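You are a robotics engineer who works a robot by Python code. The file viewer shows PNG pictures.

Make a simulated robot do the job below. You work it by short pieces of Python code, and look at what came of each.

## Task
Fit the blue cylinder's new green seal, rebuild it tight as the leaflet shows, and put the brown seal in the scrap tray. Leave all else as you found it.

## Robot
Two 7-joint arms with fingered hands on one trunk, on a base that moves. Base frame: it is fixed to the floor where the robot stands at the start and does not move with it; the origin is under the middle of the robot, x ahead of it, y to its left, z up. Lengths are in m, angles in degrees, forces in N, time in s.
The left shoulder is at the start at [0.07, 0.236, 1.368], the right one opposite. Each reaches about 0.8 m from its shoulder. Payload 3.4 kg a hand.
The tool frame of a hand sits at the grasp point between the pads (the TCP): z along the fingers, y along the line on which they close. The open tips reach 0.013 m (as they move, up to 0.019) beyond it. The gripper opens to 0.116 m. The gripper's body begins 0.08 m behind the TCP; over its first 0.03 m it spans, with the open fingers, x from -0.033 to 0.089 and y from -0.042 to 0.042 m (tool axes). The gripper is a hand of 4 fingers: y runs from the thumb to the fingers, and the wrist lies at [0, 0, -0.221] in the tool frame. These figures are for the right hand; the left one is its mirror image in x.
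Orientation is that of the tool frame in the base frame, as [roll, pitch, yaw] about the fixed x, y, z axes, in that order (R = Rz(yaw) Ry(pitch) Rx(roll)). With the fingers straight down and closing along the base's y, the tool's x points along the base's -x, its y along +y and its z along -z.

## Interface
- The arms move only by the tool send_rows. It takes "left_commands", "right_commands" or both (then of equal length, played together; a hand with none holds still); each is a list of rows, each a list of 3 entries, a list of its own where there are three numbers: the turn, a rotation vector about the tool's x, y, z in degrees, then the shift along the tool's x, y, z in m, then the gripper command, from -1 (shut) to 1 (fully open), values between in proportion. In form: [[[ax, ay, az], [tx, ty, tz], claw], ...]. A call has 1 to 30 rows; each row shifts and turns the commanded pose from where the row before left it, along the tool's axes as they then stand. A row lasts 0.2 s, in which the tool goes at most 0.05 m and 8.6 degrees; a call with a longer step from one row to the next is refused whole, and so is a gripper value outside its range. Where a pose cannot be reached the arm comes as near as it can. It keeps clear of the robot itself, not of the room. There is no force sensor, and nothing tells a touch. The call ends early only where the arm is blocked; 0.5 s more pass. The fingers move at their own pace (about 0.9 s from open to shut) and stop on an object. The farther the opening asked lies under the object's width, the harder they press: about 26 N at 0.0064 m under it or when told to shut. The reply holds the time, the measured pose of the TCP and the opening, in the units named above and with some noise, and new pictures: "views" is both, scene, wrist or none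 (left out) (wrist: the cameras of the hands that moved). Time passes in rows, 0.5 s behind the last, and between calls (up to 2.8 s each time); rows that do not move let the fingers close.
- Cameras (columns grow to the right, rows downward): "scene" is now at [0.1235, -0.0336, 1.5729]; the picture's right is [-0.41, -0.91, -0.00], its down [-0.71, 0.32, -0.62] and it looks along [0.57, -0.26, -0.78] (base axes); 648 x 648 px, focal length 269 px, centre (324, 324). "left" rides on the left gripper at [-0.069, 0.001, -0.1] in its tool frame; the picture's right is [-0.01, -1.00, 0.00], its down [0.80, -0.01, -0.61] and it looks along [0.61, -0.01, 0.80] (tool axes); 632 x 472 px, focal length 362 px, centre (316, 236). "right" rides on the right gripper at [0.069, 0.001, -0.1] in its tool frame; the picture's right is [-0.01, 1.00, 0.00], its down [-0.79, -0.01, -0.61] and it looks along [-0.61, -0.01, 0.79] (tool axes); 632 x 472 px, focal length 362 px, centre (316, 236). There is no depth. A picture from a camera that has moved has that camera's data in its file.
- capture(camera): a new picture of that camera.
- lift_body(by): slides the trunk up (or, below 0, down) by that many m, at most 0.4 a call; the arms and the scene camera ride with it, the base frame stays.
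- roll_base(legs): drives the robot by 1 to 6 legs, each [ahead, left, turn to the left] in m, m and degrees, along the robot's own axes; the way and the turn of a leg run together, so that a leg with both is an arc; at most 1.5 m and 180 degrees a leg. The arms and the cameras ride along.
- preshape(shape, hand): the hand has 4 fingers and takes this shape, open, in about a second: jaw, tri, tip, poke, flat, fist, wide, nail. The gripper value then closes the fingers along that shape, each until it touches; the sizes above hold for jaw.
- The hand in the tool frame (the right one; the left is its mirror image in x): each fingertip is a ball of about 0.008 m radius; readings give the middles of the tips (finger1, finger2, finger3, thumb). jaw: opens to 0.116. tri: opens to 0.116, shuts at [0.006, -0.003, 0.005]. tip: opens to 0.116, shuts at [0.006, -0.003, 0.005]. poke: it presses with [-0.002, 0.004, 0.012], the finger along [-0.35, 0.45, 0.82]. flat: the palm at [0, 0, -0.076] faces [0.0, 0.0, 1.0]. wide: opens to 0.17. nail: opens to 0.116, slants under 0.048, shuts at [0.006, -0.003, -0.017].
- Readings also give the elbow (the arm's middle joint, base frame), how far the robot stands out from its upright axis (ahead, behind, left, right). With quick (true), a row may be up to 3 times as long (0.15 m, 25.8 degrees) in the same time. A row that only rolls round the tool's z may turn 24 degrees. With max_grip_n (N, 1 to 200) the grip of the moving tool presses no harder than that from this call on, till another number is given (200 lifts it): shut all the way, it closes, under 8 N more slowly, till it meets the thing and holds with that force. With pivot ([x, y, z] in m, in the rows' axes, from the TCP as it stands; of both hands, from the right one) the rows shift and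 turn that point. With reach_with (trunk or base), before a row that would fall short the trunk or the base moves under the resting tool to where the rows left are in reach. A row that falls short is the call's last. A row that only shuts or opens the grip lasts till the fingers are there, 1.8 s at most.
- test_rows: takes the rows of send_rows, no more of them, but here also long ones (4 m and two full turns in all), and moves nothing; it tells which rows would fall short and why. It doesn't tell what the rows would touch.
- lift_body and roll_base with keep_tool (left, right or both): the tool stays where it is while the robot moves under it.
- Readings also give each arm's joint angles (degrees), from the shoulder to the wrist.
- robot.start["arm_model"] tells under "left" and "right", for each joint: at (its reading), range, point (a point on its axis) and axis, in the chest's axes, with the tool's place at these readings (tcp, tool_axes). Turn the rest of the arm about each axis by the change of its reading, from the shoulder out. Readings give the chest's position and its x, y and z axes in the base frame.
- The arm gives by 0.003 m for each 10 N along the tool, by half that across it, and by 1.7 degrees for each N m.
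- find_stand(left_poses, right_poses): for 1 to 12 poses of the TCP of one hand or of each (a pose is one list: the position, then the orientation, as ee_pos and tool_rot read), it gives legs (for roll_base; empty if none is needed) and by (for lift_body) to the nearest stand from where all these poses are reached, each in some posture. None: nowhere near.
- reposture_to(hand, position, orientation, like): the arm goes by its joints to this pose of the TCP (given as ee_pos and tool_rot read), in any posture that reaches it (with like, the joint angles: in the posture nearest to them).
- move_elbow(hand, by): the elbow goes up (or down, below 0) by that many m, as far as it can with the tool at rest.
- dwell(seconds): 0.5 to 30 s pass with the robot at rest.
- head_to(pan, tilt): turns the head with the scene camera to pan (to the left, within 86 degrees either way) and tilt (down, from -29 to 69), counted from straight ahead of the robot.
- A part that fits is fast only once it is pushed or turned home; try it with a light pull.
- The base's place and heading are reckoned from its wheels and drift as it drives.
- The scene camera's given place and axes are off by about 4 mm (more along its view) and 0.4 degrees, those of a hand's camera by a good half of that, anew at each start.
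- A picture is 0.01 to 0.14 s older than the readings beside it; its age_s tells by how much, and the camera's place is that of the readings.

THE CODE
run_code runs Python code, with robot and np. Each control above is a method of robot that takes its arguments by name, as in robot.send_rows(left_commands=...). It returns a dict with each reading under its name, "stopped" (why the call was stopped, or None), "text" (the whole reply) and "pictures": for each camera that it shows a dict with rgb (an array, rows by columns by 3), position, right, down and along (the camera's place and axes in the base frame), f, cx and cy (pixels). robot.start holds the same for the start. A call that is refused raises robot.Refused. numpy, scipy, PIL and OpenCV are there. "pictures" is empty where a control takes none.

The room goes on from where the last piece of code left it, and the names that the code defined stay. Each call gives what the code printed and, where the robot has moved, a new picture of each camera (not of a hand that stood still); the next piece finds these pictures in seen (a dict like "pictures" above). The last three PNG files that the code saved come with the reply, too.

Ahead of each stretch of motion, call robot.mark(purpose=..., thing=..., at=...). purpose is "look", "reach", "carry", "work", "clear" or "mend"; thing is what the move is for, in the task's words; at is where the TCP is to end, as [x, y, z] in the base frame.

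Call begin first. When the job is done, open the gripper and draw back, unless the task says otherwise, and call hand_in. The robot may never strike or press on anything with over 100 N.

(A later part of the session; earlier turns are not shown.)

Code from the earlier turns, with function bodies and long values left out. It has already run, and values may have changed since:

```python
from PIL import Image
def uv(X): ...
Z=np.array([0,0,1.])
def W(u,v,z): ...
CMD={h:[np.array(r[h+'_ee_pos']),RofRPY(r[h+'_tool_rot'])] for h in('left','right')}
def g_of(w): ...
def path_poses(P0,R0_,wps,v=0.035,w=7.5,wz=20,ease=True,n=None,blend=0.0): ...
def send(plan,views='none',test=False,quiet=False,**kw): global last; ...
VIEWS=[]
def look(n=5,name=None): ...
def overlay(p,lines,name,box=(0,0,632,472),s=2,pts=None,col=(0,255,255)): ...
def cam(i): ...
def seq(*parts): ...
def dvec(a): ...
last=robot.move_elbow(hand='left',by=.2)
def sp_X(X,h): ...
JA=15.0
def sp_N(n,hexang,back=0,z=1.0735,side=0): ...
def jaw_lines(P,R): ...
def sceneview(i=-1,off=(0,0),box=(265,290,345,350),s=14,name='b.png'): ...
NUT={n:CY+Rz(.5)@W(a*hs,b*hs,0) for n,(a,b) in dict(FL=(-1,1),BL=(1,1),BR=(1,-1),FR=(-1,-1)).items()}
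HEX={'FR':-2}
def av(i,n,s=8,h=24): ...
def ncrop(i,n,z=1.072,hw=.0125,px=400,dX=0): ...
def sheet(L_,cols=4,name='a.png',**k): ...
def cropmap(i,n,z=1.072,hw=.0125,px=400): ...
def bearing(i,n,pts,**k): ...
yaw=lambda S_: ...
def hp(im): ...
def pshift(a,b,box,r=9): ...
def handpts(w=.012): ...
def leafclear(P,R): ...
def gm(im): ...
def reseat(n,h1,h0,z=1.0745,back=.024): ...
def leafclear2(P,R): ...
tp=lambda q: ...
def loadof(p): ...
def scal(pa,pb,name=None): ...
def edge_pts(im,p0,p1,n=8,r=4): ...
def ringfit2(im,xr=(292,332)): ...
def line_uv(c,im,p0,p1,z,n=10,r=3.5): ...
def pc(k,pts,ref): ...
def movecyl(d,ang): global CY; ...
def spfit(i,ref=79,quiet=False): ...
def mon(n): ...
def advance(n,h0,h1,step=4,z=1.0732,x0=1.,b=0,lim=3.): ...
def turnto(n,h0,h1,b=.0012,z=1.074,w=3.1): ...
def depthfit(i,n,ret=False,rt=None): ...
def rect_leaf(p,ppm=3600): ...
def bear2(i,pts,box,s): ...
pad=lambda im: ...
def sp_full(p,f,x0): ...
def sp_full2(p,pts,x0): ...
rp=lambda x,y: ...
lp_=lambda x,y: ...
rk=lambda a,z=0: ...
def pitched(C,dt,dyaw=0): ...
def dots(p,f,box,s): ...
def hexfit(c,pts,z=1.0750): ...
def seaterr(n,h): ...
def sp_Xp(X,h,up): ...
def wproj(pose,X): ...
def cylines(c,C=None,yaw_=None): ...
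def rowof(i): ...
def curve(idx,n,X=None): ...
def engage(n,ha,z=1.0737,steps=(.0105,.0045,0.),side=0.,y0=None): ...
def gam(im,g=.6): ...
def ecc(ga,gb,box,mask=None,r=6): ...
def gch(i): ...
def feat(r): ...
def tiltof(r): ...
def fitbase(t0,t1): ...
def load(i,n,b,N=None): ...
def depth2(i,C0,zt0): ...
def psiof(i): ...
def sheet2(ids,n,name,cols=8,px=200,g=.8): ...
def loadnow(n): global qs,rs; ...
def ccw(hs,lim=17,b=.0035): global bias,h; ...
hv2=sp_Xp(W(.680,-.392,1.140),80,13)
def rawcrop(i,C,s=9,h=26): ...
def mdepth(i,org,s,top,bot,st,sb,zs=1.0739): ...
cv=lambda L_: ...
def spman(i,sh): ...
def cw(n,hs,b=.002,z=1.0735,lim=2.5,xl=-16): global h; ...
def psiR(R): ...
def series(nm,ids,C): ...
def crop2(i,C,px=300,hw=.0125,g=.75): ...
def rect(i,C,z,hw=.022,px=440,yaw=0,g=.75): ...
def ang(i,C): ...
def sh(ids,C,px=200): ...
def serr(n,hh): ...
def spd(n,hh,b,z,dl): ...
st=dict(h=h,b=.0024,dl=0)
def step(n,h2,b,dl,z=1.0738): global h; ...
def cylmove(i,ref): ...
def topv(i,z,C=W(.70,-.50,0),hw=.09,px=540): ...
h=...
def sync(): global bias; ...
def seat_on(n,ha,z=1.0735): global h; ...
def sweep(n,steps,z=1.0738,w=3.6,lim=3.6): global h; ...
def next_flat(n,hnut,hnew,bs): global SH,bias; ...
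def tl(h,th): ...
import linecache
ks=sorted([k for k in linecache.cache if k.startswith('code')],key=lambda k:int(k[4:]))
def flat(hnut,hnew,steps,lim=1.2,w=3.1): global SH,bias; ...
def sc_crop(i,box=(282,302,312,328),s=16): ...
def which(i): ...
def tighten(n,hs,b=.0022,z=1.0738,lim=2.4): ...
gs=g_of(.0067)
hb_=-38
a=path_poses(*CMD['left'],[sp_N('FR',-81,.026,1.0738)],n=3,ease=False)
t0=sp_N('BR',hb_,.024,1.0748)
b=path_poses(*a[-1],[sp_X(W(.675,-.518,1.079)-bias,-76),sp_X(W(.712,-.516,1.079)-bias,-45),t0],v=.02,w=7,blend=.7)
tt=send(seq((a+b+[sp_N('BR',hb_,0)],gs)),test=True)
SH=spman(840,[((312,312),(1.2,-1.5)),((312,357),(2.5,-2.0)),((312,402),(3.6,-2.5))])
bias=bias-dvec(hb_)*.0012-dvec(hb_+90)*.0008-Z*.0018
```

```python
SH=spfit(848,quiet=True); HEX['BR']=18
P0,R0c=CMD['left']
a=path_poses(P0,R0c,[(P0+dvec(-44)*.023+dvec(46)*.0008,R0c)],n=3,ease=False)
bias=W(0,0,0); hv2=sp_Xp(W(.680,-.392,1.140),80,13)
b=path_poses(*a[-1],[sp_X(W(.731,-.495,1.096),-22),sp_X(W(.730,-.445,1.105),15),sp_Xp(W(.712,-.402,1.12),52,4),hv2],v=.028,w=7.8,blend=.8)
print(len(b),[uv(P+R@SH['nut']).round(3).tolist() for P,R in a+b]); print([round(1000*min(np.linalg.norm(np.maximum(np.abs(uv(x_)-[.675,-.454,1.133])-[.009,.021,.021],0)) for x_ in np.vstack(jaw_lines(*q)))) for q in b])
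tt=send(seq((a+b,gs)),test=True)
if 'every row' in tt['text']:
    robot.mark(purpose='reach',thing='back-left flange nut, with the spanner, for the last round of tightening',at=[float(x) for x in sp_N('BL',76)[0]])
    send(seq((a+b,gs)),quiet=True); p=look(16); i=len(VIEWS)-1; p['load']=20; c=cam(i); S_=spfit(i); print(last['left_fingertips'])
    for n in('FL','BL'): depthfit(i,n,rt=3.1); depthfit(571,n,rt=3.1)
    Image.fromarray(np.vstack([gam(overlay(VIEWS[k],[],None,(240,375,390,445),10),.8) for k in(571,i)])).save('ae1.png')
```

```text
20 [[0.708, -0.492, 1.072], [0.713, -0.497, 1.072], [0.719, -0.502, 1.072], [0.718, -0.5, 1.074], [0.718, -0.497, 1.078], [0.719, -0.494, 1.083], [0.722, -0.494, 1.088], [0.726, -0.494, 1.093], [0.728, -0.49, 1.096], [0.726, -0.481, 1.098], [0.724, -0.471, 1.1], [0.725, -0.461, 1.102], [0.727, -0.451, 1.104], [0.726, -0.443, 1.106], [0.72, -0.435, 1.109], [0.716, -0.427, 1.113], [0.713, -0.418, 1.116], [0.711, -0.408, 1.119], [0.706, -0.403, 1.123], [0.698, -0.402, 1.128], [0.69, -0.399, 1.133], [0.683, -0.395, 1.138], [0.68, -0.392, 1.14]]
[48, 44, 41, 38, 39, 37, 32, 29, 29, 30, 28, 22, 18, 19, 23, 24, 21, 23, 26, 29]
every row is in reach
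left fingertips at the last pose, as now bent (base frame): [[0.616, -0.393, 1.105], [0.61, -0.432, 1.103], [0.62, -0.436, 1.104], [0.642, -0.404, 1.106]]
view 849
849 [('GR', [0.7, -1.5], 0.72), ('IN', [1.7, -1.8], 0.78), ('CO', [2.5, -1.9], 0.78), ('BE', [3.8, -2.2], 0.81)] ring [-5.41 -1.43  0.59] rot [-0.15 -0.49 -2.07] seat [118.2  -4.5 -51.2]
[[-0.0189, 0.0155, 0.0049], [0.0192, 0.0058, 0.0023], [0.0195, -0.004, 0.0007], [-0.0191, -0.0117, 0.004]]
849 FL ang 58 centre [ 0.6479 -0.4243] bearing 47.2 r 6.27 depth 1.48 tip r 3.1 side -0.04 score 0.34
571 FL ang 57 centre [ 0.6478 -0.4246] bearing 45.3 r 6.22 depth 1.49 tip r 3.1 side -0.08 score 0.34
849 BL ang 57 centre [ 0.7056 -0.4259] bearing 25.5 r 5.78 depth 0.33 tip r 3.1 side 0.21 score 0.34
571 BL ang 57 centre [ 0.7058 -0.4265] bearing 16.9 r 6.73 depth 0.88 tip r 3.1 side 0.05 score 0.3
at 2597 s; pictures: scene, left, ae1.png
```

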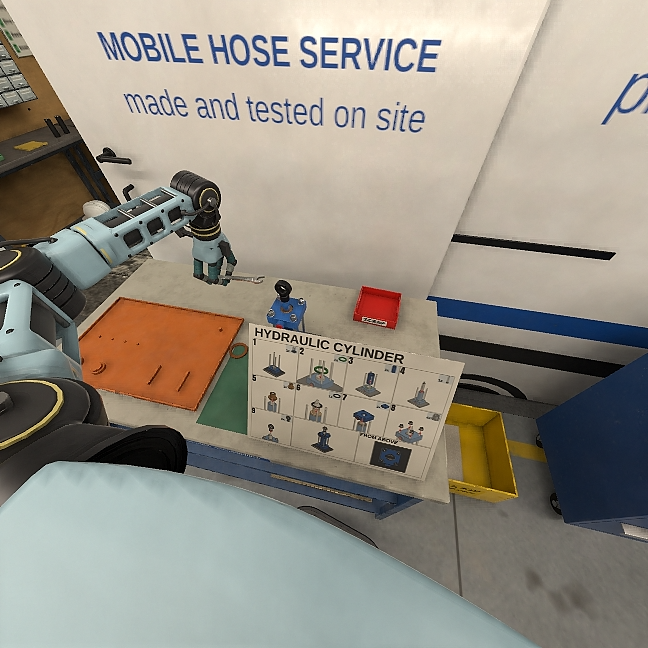

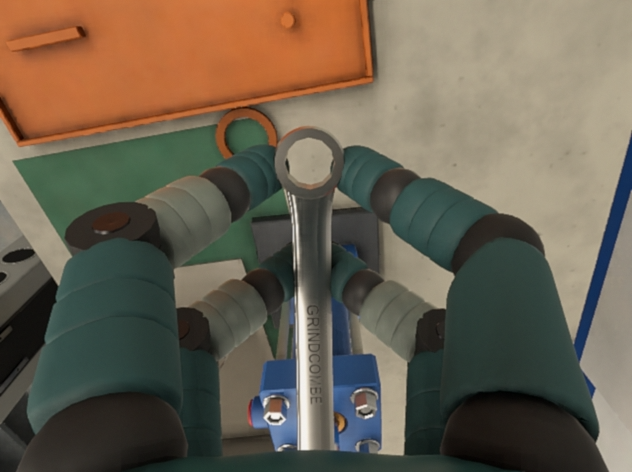

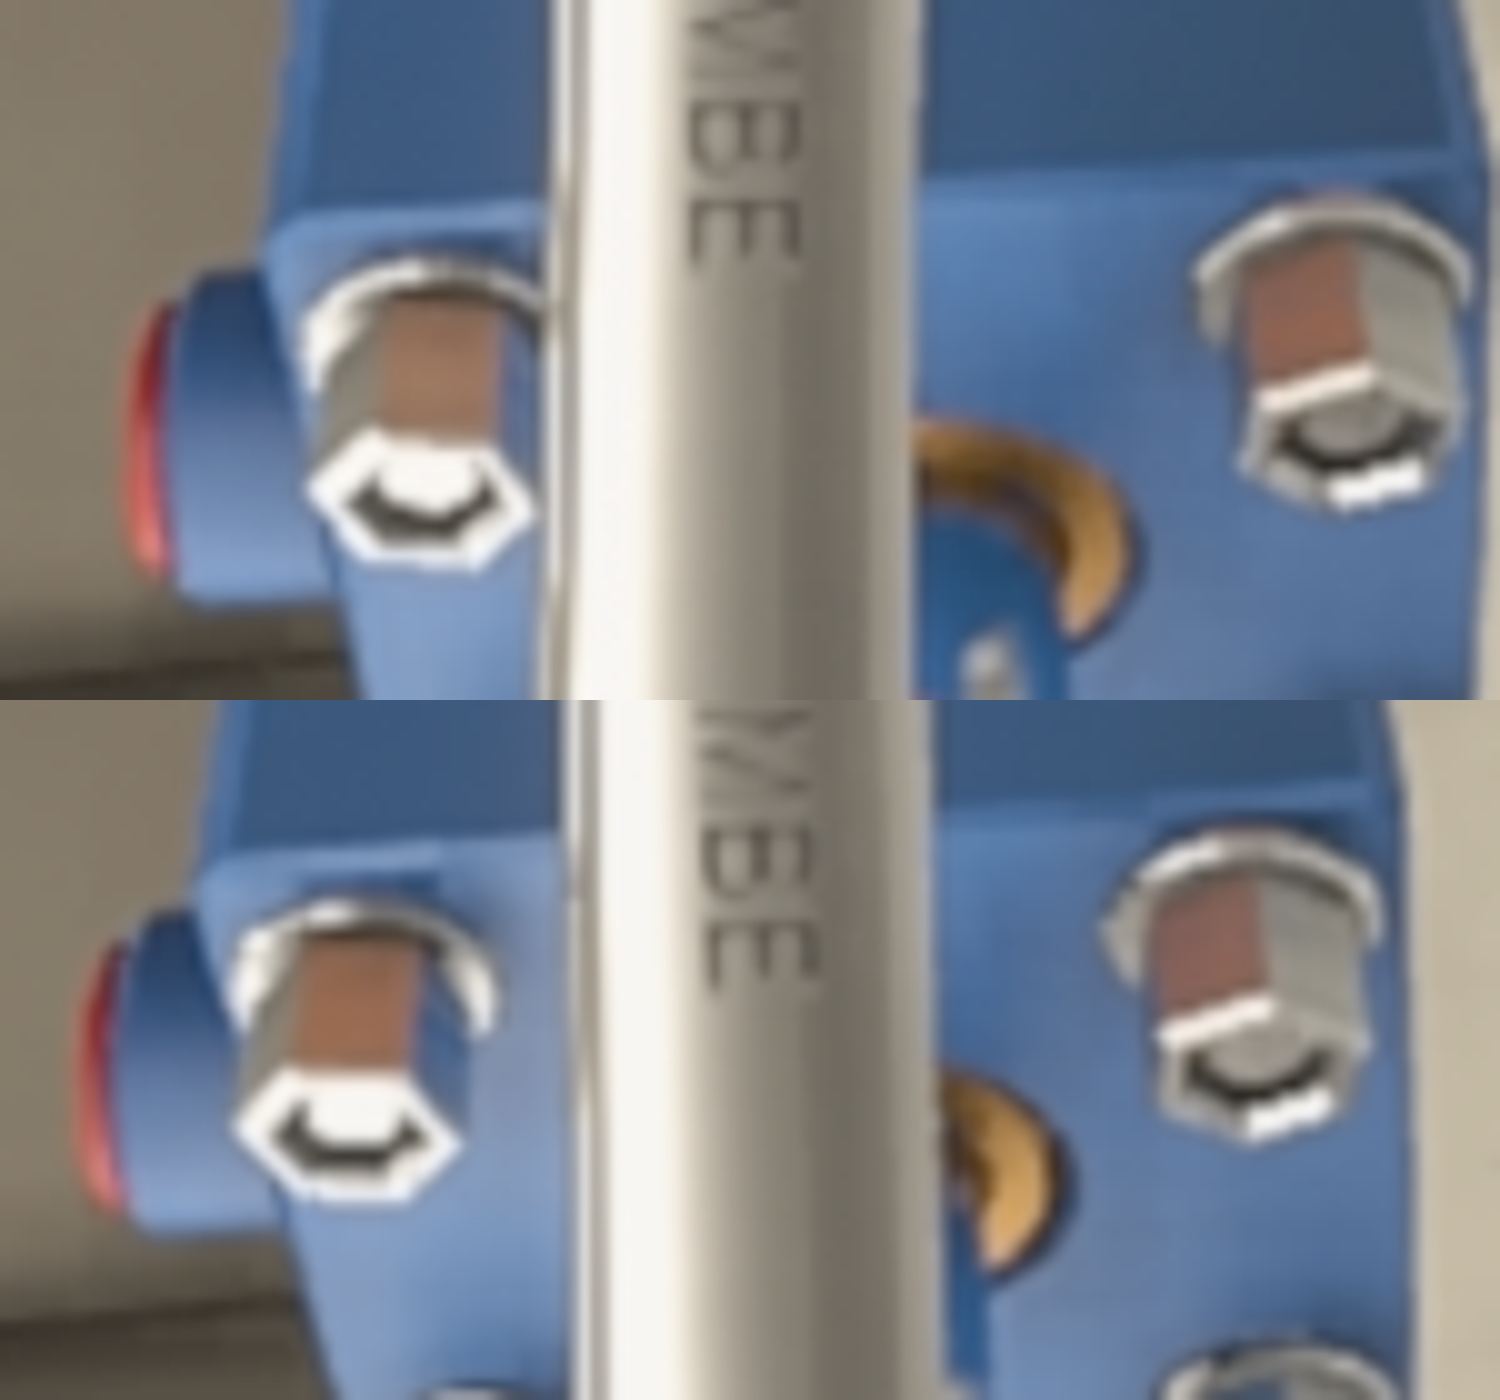

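```python
c=cam(849); c0=cam(571)
x=hexfit(c,[(240+a/10,375+(b-700)/10) for a,b in[(1272,1003),(1362,1045),(1335,1108),(1252,1135),(1165,1100),(1162,1035)]])
x0=hexfit(c0,[(240+a/10,375+(b)/10) for a,b in[(1372,372),(1458,405),(1422,478),(1338,505),(1245,462),(1262,402)]])
y=hexfit(c,[(240+a/10,375+(b-700)/10) for a,b in[(292,1072),(405,1075),(458,1145),(405,1197),(300,1195),(240,1128)]])
y0=hexfit(c0,[(240+a/10,375+(b)/10) for a,b in[(372,432),(490,445),(533,515),(478,567),(362,558),(312,487)]])
SH=spfit(849,quiet=True); hb_=60+np.degrees(x[2])%60-1.5; print(hb_)
bias=W(.0,.001,.001); t0=sp_N('BL',hb_,.024,1.0748)
b=path_poses(*CMD['left'],[sp_N('BL',hb_,.034,1.098,side=.004),t0],v=.02,w=6,blend=.7); print([uv(P+R@SH['nut']).round(3).tolist() for P,R in b])
tt=send(seq((b+[sp_N('BL',hb_,0),sp_N('BL',hb_-8,0)],gs)),test=True)
if 'every row' in tt['text'] and 74<hb_<86:
    HEX['BL']=hb_; send(seq((b+b[-1:],gs)),quiet=True); p=mon('BL'); S_=spfit(len(VIEWS)-1); print(serr('BL',hb_)); sceneview(off=(-.9,-3.55),box=(250,280,300,314),s=24,name='ae2.png')
```

```text
centre [ 0.7057 -0.4279] corner bearing 17.0 r 6.8 rms 0.32
centre [ 0.7057 -0.4272] corner bearing 16.2 r 6.8 rms 0.34
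centre [ 0.6477 -0.4246] corner bearing 46.2 r 7.3 rms 0.31
centre [ 0.6474 -0.4249] corner bearing 43.2 r 7.4 rms 0.32
75.46772631082874
[[0.683, -0.393, 1.135], [0.689, -0.395, 1.127], [0.696, -0.396, 1.117], [0.703, -0.395, 1.106], [0.707, -0.395, 1.093], [0.711, -0.401, 1.081], [0.712, -0.405, 1.074]]
every row is in reach
left fingertips at the last pose, as now bent (base frame): [[0.698, -0.463, 1.07], [0.676, -0.494, 1.06], [0.682, -0.502, 1.061], [0.715, -0.485, 1.071]]
view 850
  cmd 75.5 jaw 76.6 lag [-2.7 -3.4  3.4] seat-nut [  20.3    2.8 1077.5] ring px [-5.3 -0.3] tips [ 15.5   5.8  -4.  -11.7] tilt [ 3.1 -0.7]
850 [('GR', [0.9, -1.7], 0.71), ('IN', [2.1, -1.9], 0.73), ('CO', [2.7, -2.1], 0.64)] ring [-5.29 -0.33  0.19] rot [-0.06 -0.76 -2.12] seat [118.8  -4.6 -50.5]
[  20.6   -2.5 1078.4]
jaw seat [ 0.7131 -0.4074  1.0784]
at 2599 s; pictures: scene, left, ae2.png
```

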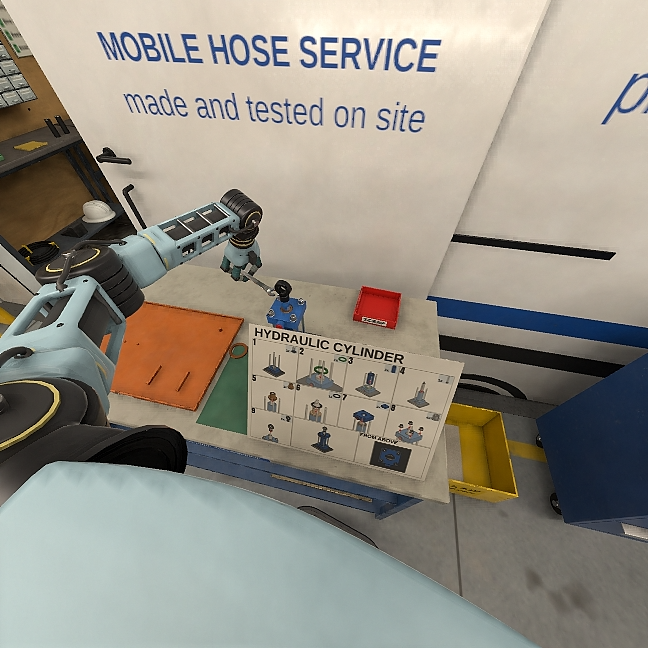

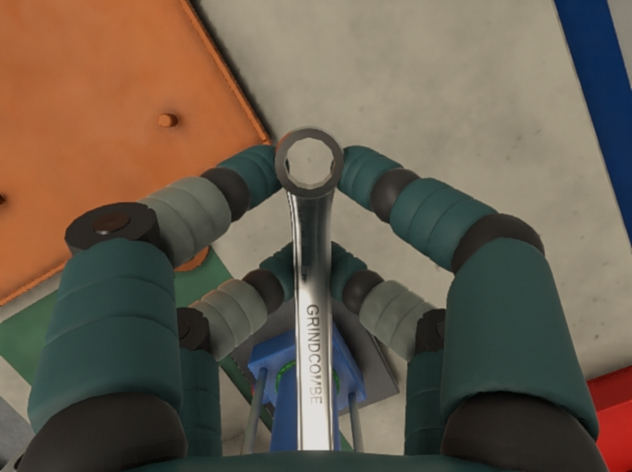

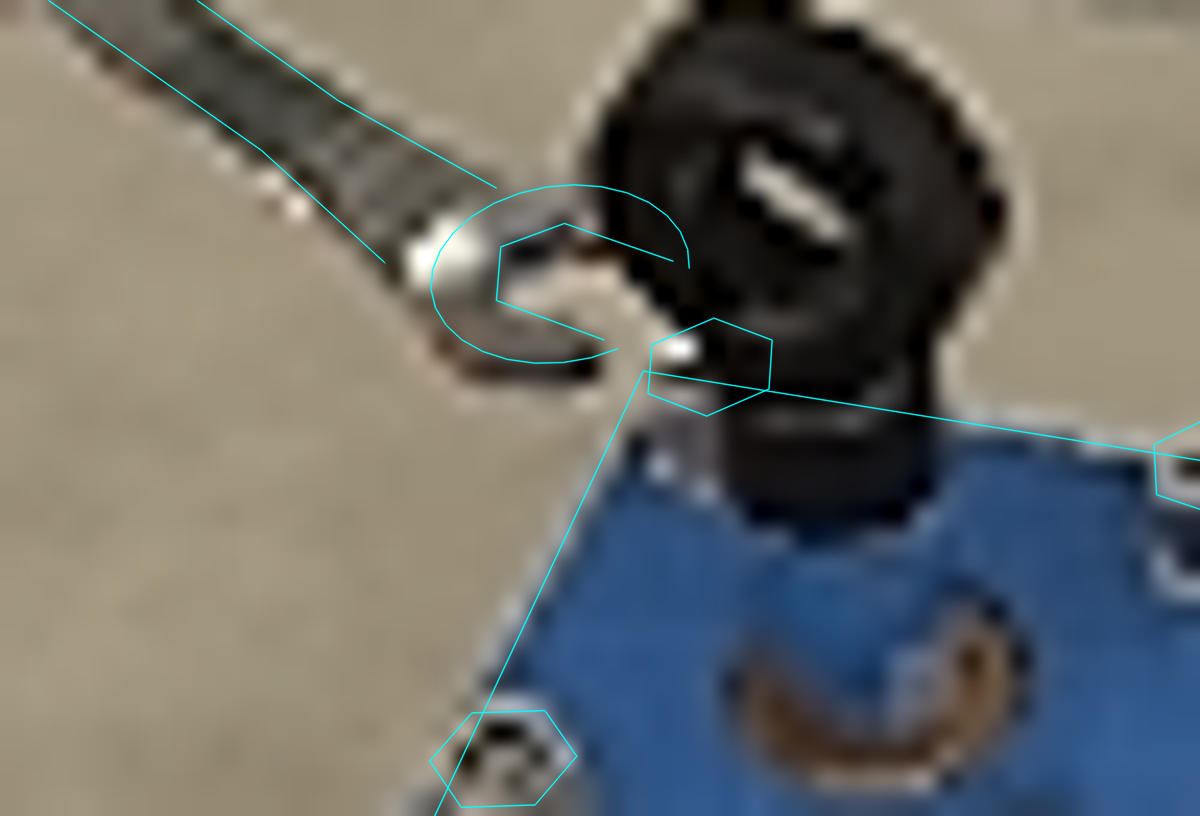

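```python
SH=spfit(850,quiet=True); NUT['BL']=W(.7056,-.427,0); sync(); bias=bias+dvec(hb_)*.002+dvec(hb_+90)*.0008-Z*.0005
robot.mark(purpose='work',thing='tighten the back-left flange nut with the spanner',at=[float(x) for x in sp_N('BL',68)[0]])
send(seq(([sp_N('BL',hb_,.019,1.0738),sp_N('BL',hb_,.0165,1.0738)],gs)),quiet=True); p=mon('BL'); e=serr('BL',hb_); print(e)
sceneview(off=(-.9,-3.55),box=(250,280,300,314),s=24,name='ae3.png')
```

```text
bias [ 1.6 -2.9  4.6]
view 851
  cmd 75.5 jaw 76.7 lag [-1.3 -1.3  0.8] seat-nut [  14.7    3.5 1074.5] ring px [-4.9 -0.8] tips [ 15.5   5.8  -4.  -14. ] tilt [ 3.1 -0.7]
[  14.9   -0.9 1074.3]
jaw seat [ 0.7102 -0.4128  1.0743]
at 2600 s; pictures: scene, left, ae3.png
```

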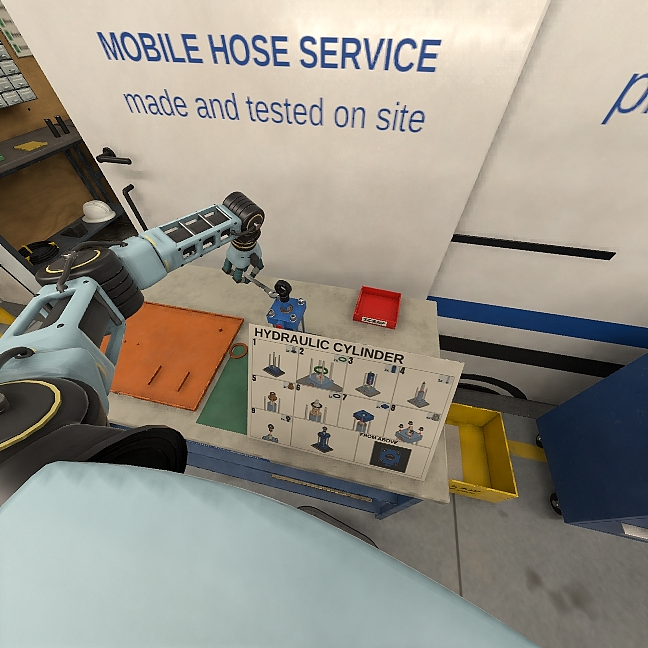

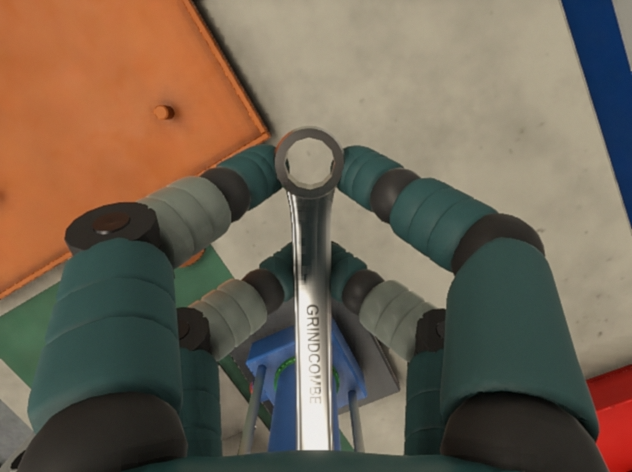

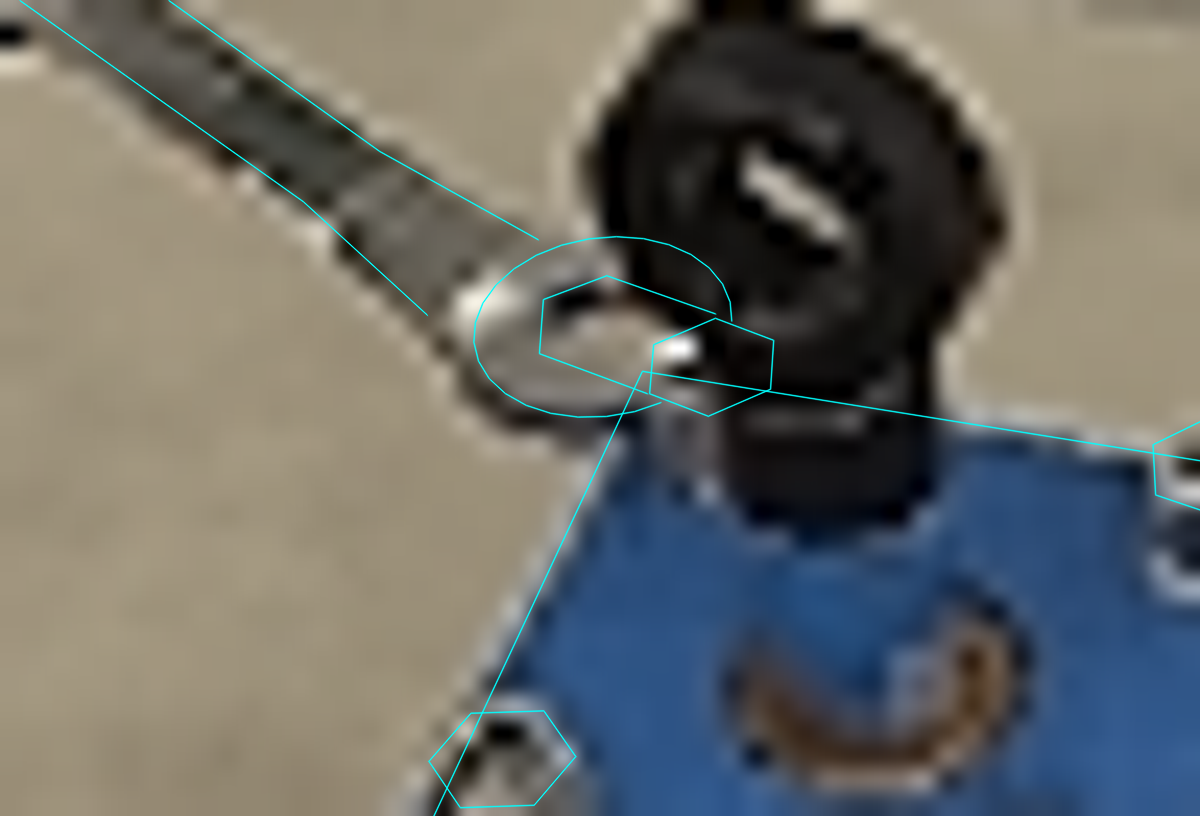

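```python
def seat2(n,ha,z=1.0738):
    global h
    y0=VIEWS[-1]['S']['px'][1]; t0_=VIEWS[-1]['tilt']
    for bk in (.0105,.003):
        send(seq((path_poses(*CMD['left'],[sp_N(n,ha,bk,z)],n=2,ease=False),gs)),quiet=True); p=mon(n); e=serr(n,ha); print(e)
        if e[0]>bk*1000+3 or y0-p['S']['px'][1]>2.2 or np.linalg.norm(p['tilt']-t0_)>1: print('CHECK'); return False
    st.update(h=ha,b=.003,dl=0); h=ha; return True
if seat2('BL',hb_): tighten('BL',(72.5,70,68,66.3,64.6,63,61),b=.003,lim=1.7)
sceneview(off=(-.9,-3.55),box=(250,280,300,314),s=24,name='ae4.png')
```

```text
view 852
  cmd 75.5 jaw 76.5 lag [-0.5 -0.2  0.7] seat-nut [   9.7    2.3 1075. ] ring px [-4.2 -0.5] tips [ 14.    4.   -4.  -10.9] tilt [ 2.6 -1.2]
[  10.     0.1 1074.1]
view 853
  cmd 75.5 jaw 76.0 lag [1.4 0.  1.1] seat-nut [   4.5    1.  1075. ] ring px [-4.3 -1.1] tips [ 14.    4.   -4.  -10.9] tilt [ 2.9 -0.9]
[   4.4   -0.3 1074.5]
view 854
  cmd 72.5 jaw 73.9 lag [2.4 2.2 1.2] seat-nut [   5.4    1.2 1074.9] ring px [-4.7 -0.7] tips [ 14.    4.   -4.  -10.9] tilt [ 2.9 -0.5]
   load (73.9, 0.22, -0.01, -4.7)
view 855
  cmd 70.0 jaw 71.0 lag [1.1 1.4 0.2] seat-nut [   4.4    1.1 1074.7] ring px [-4.4 -1.7] tips [ 14.    4.   -4.  -10.9] tilt [ 3.1 -0.1]
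   load (71.0, 0.39, 0.41, -4.4)
view 856
  cmd 68.0 jaw 70.1 lag [2.  3.2 0.5] seat-nut [   5.1    1.3 1074.6] ring px [-8.1 -0.8] tips [15.1  4.  -4.  -9.7] tilt [2.  0.7]
   load (70.1, 1.75, 0.17, -8.1)
STOP
jaw seat [ 0.7061 -0.4212  1.0745]
at 2605 s; pictures: scene, left, ae4.png
```

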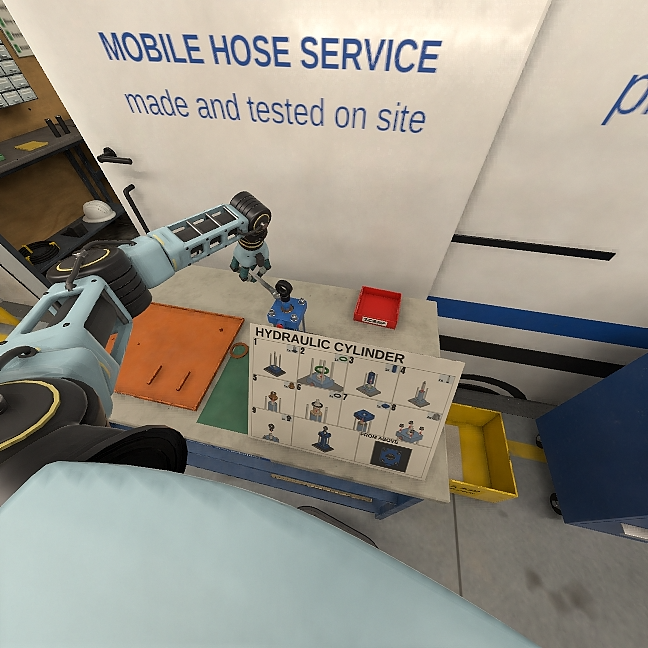

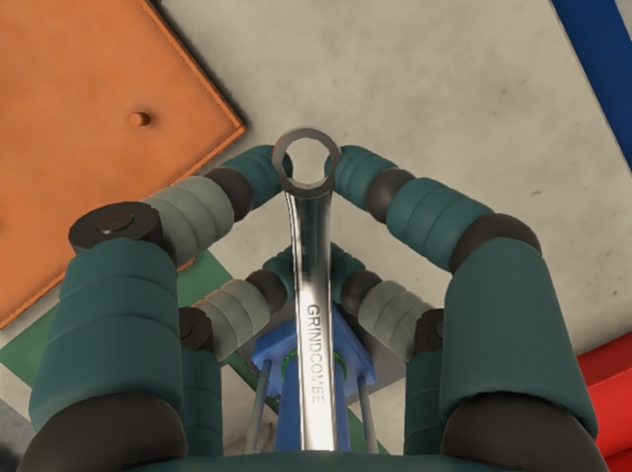

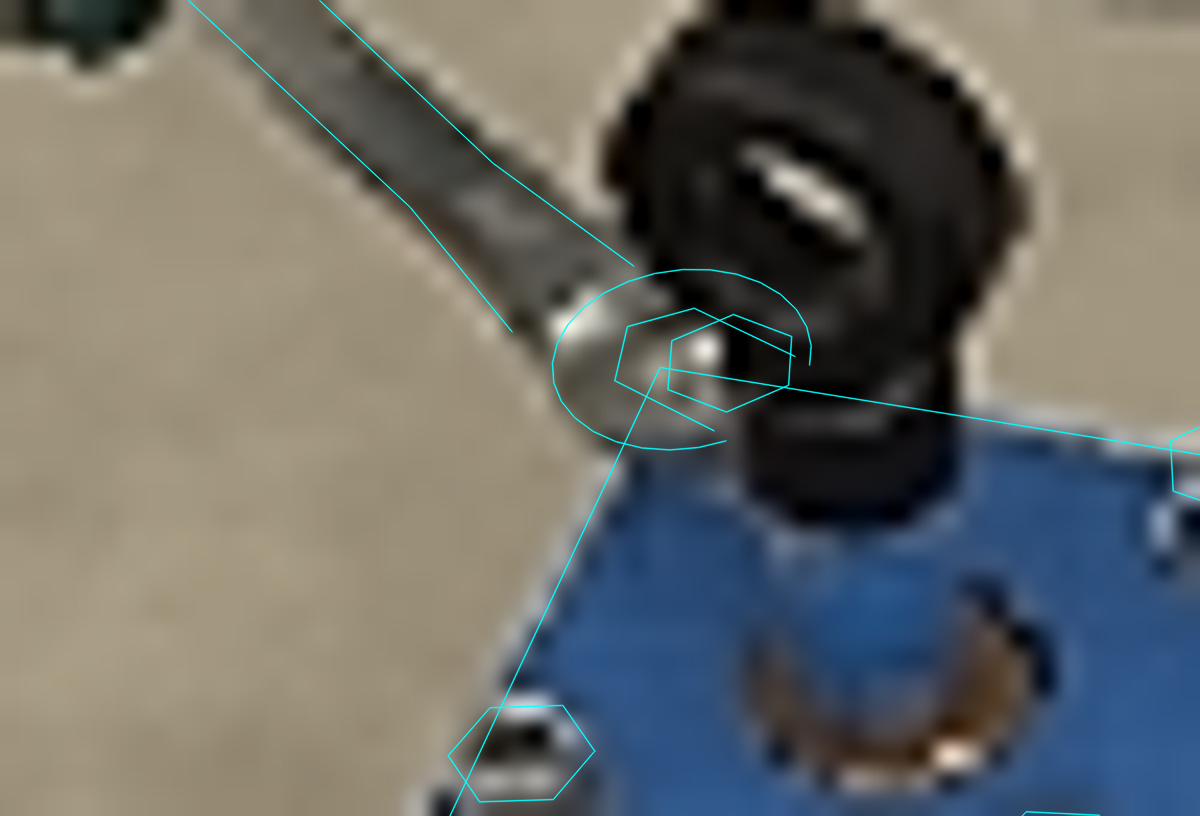

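```python
tighten('BL',(67,),b=.003,lim=3.2); sweep('BL',((71.5,.003,0),),z=1.0738,w=2.5,lim=3); S_=spfit(len(VIEWS)-1); print(serr('BL',71.5))
```

```text
view 857
  cmd 67.0 jaw 69.8 lag [1.7 4.2 0.4] seat-nut [   4.8    1.4 1075.4] ring px [-11.3  -0.5] tips [16.1  4.6 -4.  -9.7] tilt [1.3 1. ]
   load (69.8, 2.46, -0.15, -11.3)
view 858
  cmd 71.5 jaw 71.5 lag [ 1.8 -1.4  0.1] seat-nut [   5.     0.4 1074.4] ring px [-4.7 -1.6] tips [ 13.7   4.9  -4.  -11.3] tilt [ 3.2 -0.2]
   load (71.5, 0.22, 0.42, -4.7)
858 [('GR', [0.4, -2.3], 0.65), ('IN', [1.4, -2.5], 0.57), ('CO', [1.8, -2.8], 0.6)] ring [-4.69 -1.64  0.42] rot [-0.05 -0.72 -1.71] seat [118.4  -3.7 -50.6]
[   4.4   -1.7 1074.2]
at 2607 s; pictures: scene, left
```

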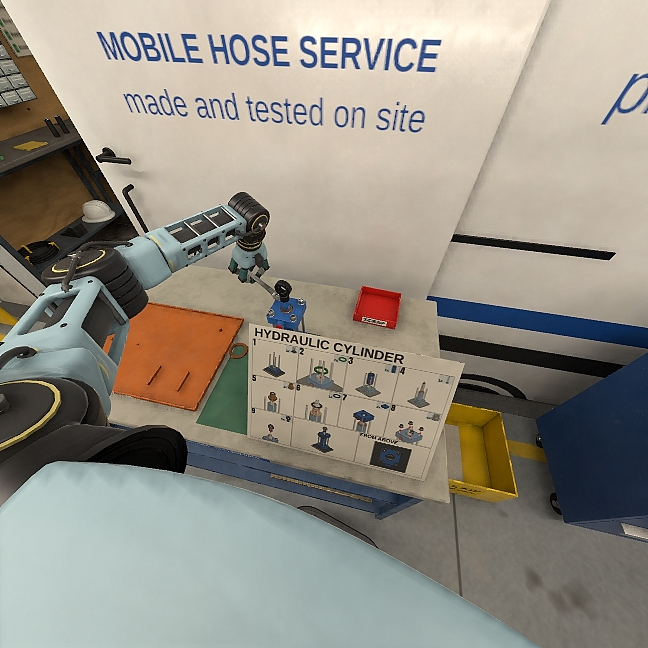

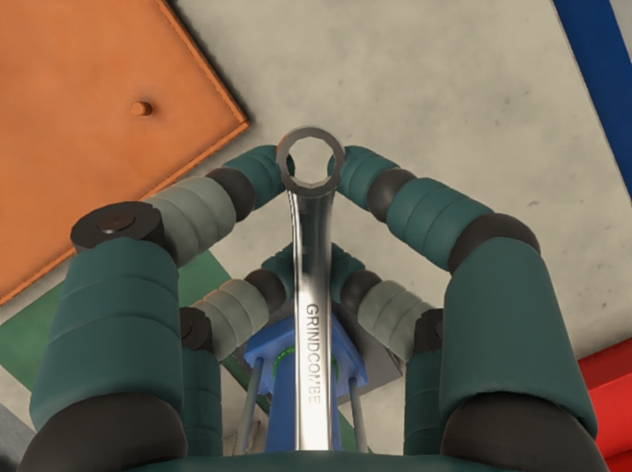

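```python
SH=spfit(858,quiet=True); HEX['BL']=14; hf_=104.5; HEX['FL']=hf_; NUT['FL']=W(.6472,-.4243,0)
P0,R0c=CMD['left']
a=path_poses(P0,R0c,[(P0+dvec(73)*.023+dvec(163)*.001,R0c)],n=3,ease=False)
bias=W(.002,.0,.003); t0=sp_N('FL',hf_,.023,1.0745)
b=path_poses(*a[-1],[sp_X(W(.678,-.394,1.078)-bias,75),t0],v=.02,w=7,blend=.7); print([uv(P+R@SH['nut']).round(3).tolist() for P,R in a+b],[leafclear2(*q)[0] for q in b])
tt=send(seq((a+b+[sp_N('FL',hf_,0),sp_N('FL',hf_-8,0)],gs)),test=True)
if 'every row' in tt['text']:
    robot.mark(purpose='reach',thing='front-left flange nut, with the spanner, for the last round of tightening',at=[float(x) for x in sp_N('FL',hf_)[0]])
    send(seq((a+b+b[-1:],gs)),quiet=True); p=mon('FL'); S_=spfit(len(VIEWS)-1); print(serr('FL',hf_)); sceneview(off=(-.9,-3.55),box=(245,295,290,326),s=26,name='ae5.png')
```

```text
[[0.707, -0.415, 1.07], [0.709, -0.408, 1.07], [0.71, -0.4, 1.07], [0.706, -0.4, 1.071], [0.699, -0.4, 1.072], [0.69, -0.398, 1.073], [0.682, -0.396, 1.074], [0.673, -0.396, 1.075], [0.663, -0.398, 1.074], [0.653, -0.4, 1.073], [0.644, -0.401, 1.072], [0.639, -0.402, 1.072]] [176, 166, 154, 144, 132, 119, 106, 96, 91]
every row is in reach
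left fingertips at the last pose, as now bent (base frame): [[0.574, -0.412, 1.069], [0.57, -0.45, 1.058], [0.578, -0.453, 1.059], [0.598, -0.421, 1.069]]
view 859
  cmd 104.5 jaw 106.5 lag [-1.5 -0.1  1.3] seat-nut [  20.2    6.2 1074.9] ring px [-3.2 -0.1] tips [ 13.7   4.9  -4.  -12.2] tilt [ 2.8 -0.4]
859 [('GR', [0.5, -1.3], 0.82), ('IN', [1.2, -1.6], 0.77), ('CO', [1.8, -1.9], 0.88), ('BE', [2.6, -2.5], 0.69)] ring [-3.17 -0.07  0.24] rot [-0.13 -0.85 -1.28] seat [119.   -3.1 -50.4]
[  21.4    0.  1075.2]
jaw seat [ 0.6418 -0.4036  1.0752]
at 2611 s; pictures: scene, left, ae5.png
```

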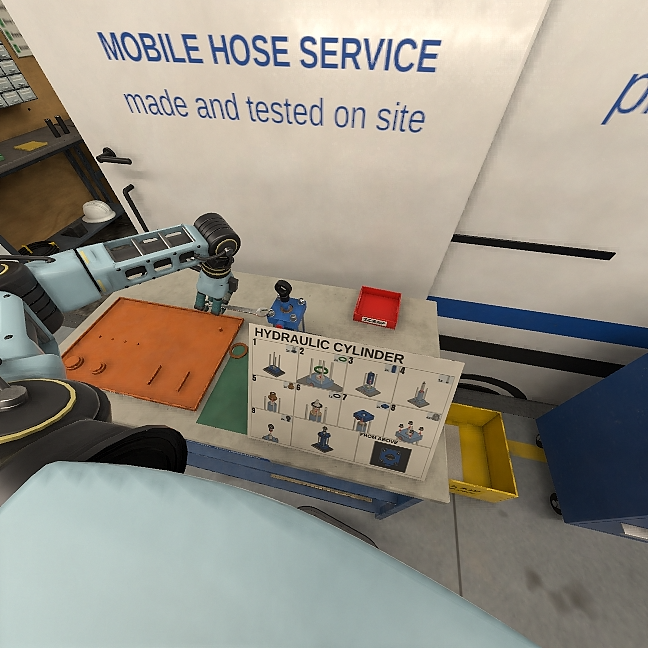

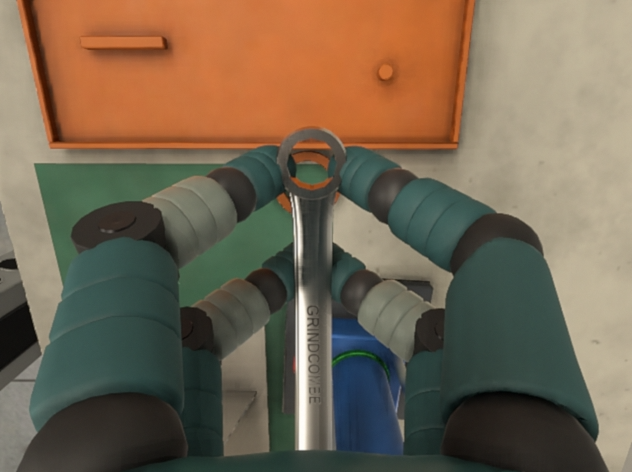

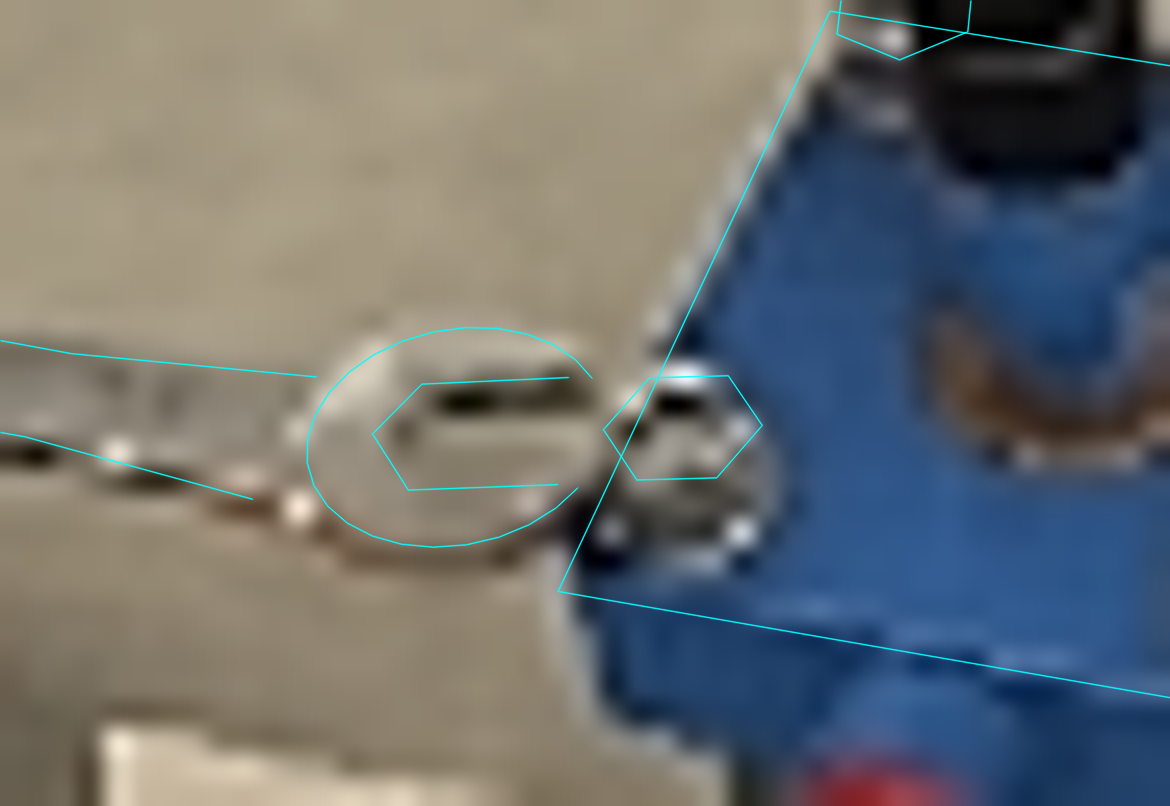

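```python
SH=spfit(859,quiet=True); sync(); bias=bias+dvec(hf_)*.002
robot.mark(purpose='work',thing='tighten the front-left flange nut with the spanner',at=[float(x) for x in sp_N('FL',97)[0]])
send(seq(([sp_N('FL',hf_,.017,1.074)],gs)),quiet=True); p=mon('FL'); e=serr('FL',hf_); print(e)
if abs(e[1])<1.6 and seat2('FL',hf_): tighten('FL',(101.5,99,97,95.3,93.6,92,90),b=.003,lim=1.9)
sceneview(off=(-.9,-3.55),box=(245,295,290,326),s=26,name='ae6.png')
```

```text
bias [ 2.4 -1.5  3.7]
view 860
  cmd 104.5 jaw 105.8 lag [-0.7 -1.4  1.9] seat-nut [  15.7    3.1 1075.9] ring px [-4.1 -0.2] tips [ 13.7   4.9  -4.  -12.2] tilt [ 2.8 -0.1]
[  16.    -0.8 1075.9]
view 861
  cmd 104.5 jaw 105.4 lag [-1.9 -1.1  1.8] seat-nut [   8.6    1.5 1076.3] ring px [-4.4 -1.5] tips [ 13.7   4.9  -4.  -12.2] tilt [ 2.8 -1. ]
[   8.4   -0.1 1075.5]
view 862
  cmd 104.5 jaw 105.2 lag [ 0.1 -0.   2.2] seat-nut [   3.2   -0.8 1076.7] ring px [-4.  -0.7] tips [ 13.7   4.9  -4.  -12.2] tilt [ 2.8 -0.2]
[   3.1    0.2 1075.9]
view 863
  cmd 101.5 jaw 102.7 lag [-0.6  1.1  0.1] seat-nut [   2.6   -0.2 1075.8] ring px [-4.1 -1.2] tips [ 13.7   4.9  -4.  -12.2] tilt [ 2.8 -0.2]
   load (102.7, -0.05, 0.22, -4.1)
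view 864
  cmd 99.0 jaw 99.9 lag [-0.8  0.3  1.5] seat-nut [   2.4   -0.7 1076.6] ring px [-4.1 -1.1] tips [ 13.7   4.9  -4.  -12.2] tilt [ 2.7 -0.4]
   load (99.9, 0.02, -0.01, -4.1)
view 865
  cmd 97.0 jaw 98.0 lag [-0.9  0.5  1.7] seat-nut [   2.3   -0.4 1076.8] ring px [-4.1 -1.2] tips [ 13.7   4.9  -4.  -12.2] tilt [ 2.8 -0.1]
   load (98.0, 0.03, 0.32, -4.1)
view 866
  cmd 95.3 jaw 97.3 lag [-1.3  2.6  0.9] seat-nut [   2.1   -0.3 1076.2] ring px [-5.8 -1.5] tips [ 14.9   4.9  -4.  -10.7] tilt [2.  0.1]
   load (97.3, 0.85, 0.25, -5.8)
view 867
  cmd 93.6 jaw 96.9 lag [-1.6  4.2  0.3] seat-nut [   2.     0.1 1075.2] ring px [-12.8  -1.3] tips [16.2  4.9 -4.  -9.5] tilt [0.7 0.6]
   load (96.9, 2.26, 0.28, -12.8)
STOP
jaw seat [ 0.6435 -0.4222  1.0739]
at 2617 s; pictures: scene, left, ae6.png
```

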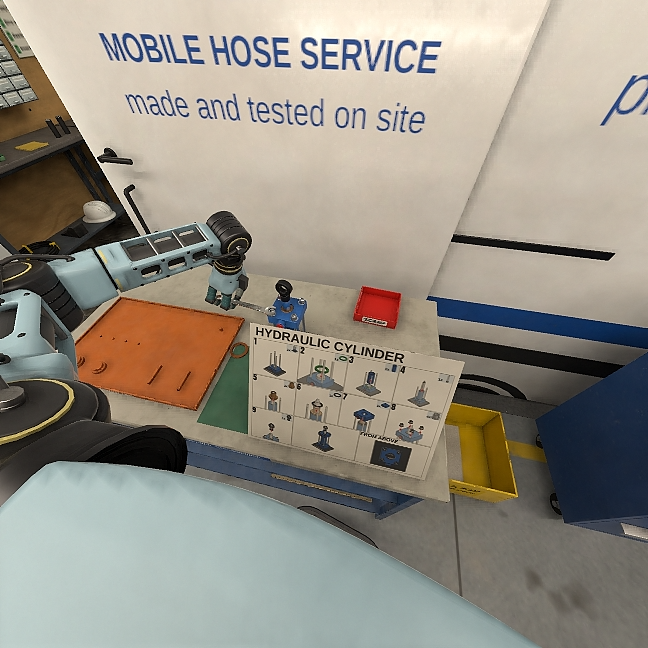

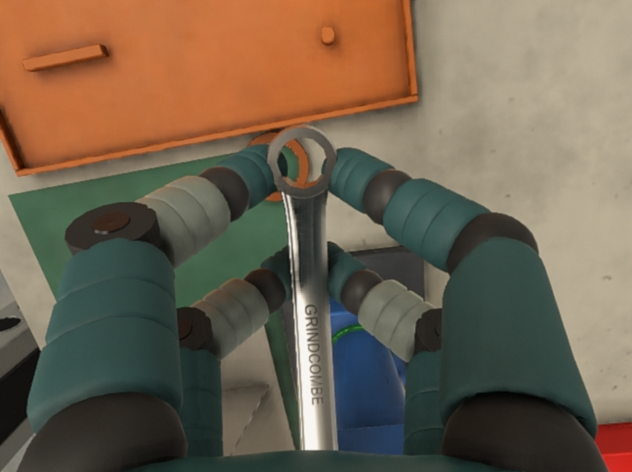

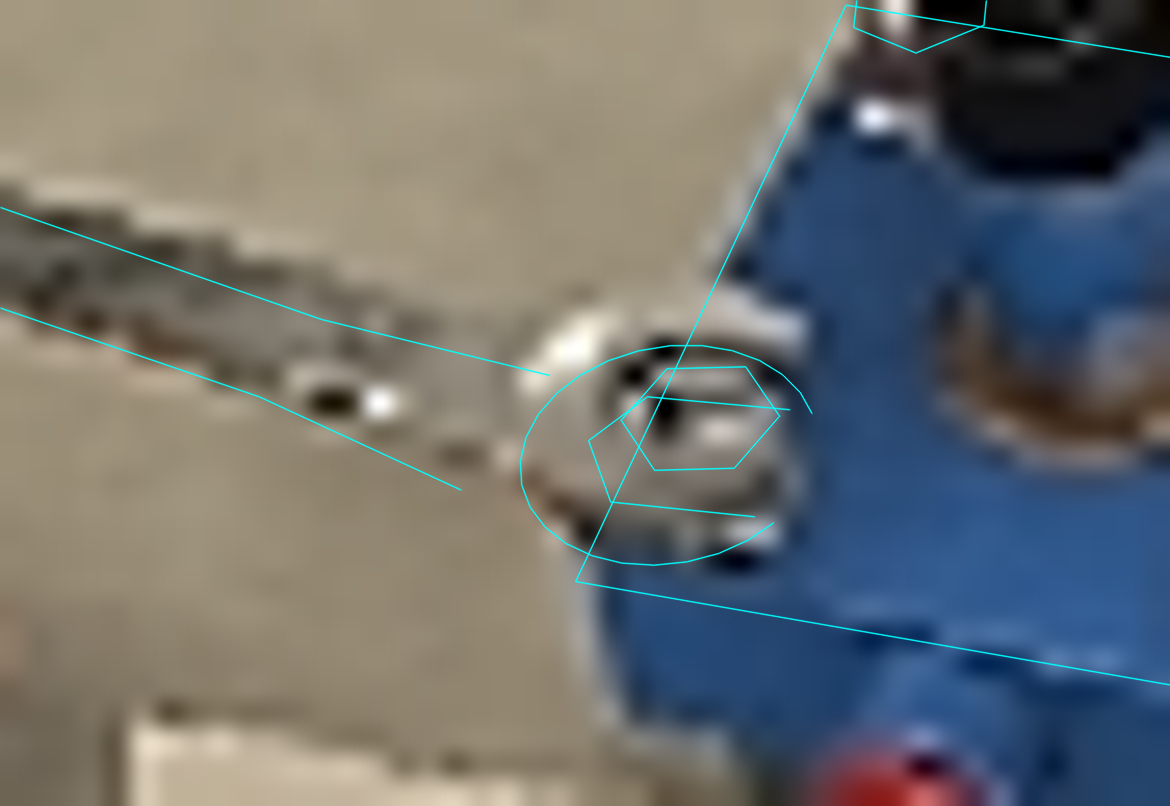

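```python
sweep('FL',((98.5,.003,0),),z=1.0738,w=2.5,lim=3); S_=spfit(len(VIEWS)-1); print(serr('FL',98.5))
import re
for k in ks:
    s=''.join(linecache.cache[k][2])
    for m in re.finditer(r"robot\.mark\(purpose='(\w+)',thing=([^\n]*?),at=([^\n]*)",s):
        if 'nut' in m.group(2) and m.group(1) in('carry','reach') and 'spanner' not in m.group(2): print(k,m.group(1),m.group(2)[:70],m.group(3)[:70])
```

```text
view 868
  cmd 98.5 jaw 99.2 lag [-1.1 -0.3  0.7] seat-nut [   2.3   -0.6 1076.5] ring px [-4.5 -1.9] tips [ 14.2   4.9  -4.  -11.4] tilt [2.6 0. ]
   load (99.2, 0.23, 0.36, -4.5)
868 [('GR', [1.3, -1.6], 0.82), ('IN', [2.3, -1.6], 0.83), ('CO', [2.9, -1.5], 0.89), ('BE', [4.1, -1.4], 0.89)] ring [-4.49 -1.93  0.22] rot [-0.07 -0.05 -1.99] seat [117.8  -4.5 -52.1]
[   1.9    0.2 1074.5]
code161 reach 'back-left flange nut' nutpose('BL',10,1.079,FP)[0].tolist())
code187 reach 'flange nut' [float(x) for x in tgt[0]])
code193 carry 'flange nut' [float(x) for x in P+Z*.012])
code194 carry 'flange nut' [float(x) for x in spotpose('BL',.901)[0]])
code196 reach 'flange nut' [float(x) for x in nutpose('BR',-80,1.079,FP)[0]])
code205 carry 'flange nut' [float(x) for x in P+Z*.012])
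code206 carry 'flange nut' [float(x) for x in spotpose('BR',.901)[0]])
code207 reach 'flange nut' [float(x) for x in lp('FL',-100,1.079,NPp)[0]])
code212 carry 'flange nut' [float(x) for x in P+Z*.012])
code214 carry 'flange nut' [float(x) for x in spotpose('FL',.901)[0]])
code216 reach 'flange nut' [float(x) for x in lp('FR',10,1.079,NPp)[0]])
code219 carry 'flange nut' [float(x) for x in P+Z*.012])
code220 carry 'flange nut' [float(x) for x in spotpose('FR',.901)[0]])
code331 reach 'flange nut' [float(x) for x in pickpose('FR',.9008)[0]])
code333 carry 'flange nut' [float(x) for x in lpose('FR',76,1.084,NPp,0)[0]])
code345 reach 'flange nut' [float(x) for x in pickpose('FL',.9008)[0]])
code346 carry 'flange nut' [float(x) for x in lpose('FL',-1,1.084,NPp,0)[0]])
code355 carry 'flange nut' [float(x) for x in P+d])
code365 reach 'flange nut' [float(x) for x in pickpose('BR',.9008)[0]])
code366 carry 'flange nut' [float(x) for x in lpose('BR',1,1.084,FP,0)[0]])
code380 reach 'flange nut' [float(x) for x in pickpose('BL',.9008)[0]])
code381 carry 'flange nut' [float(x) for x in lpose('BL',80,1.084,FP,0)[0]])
at 2618 s; pictures: scene, left
```

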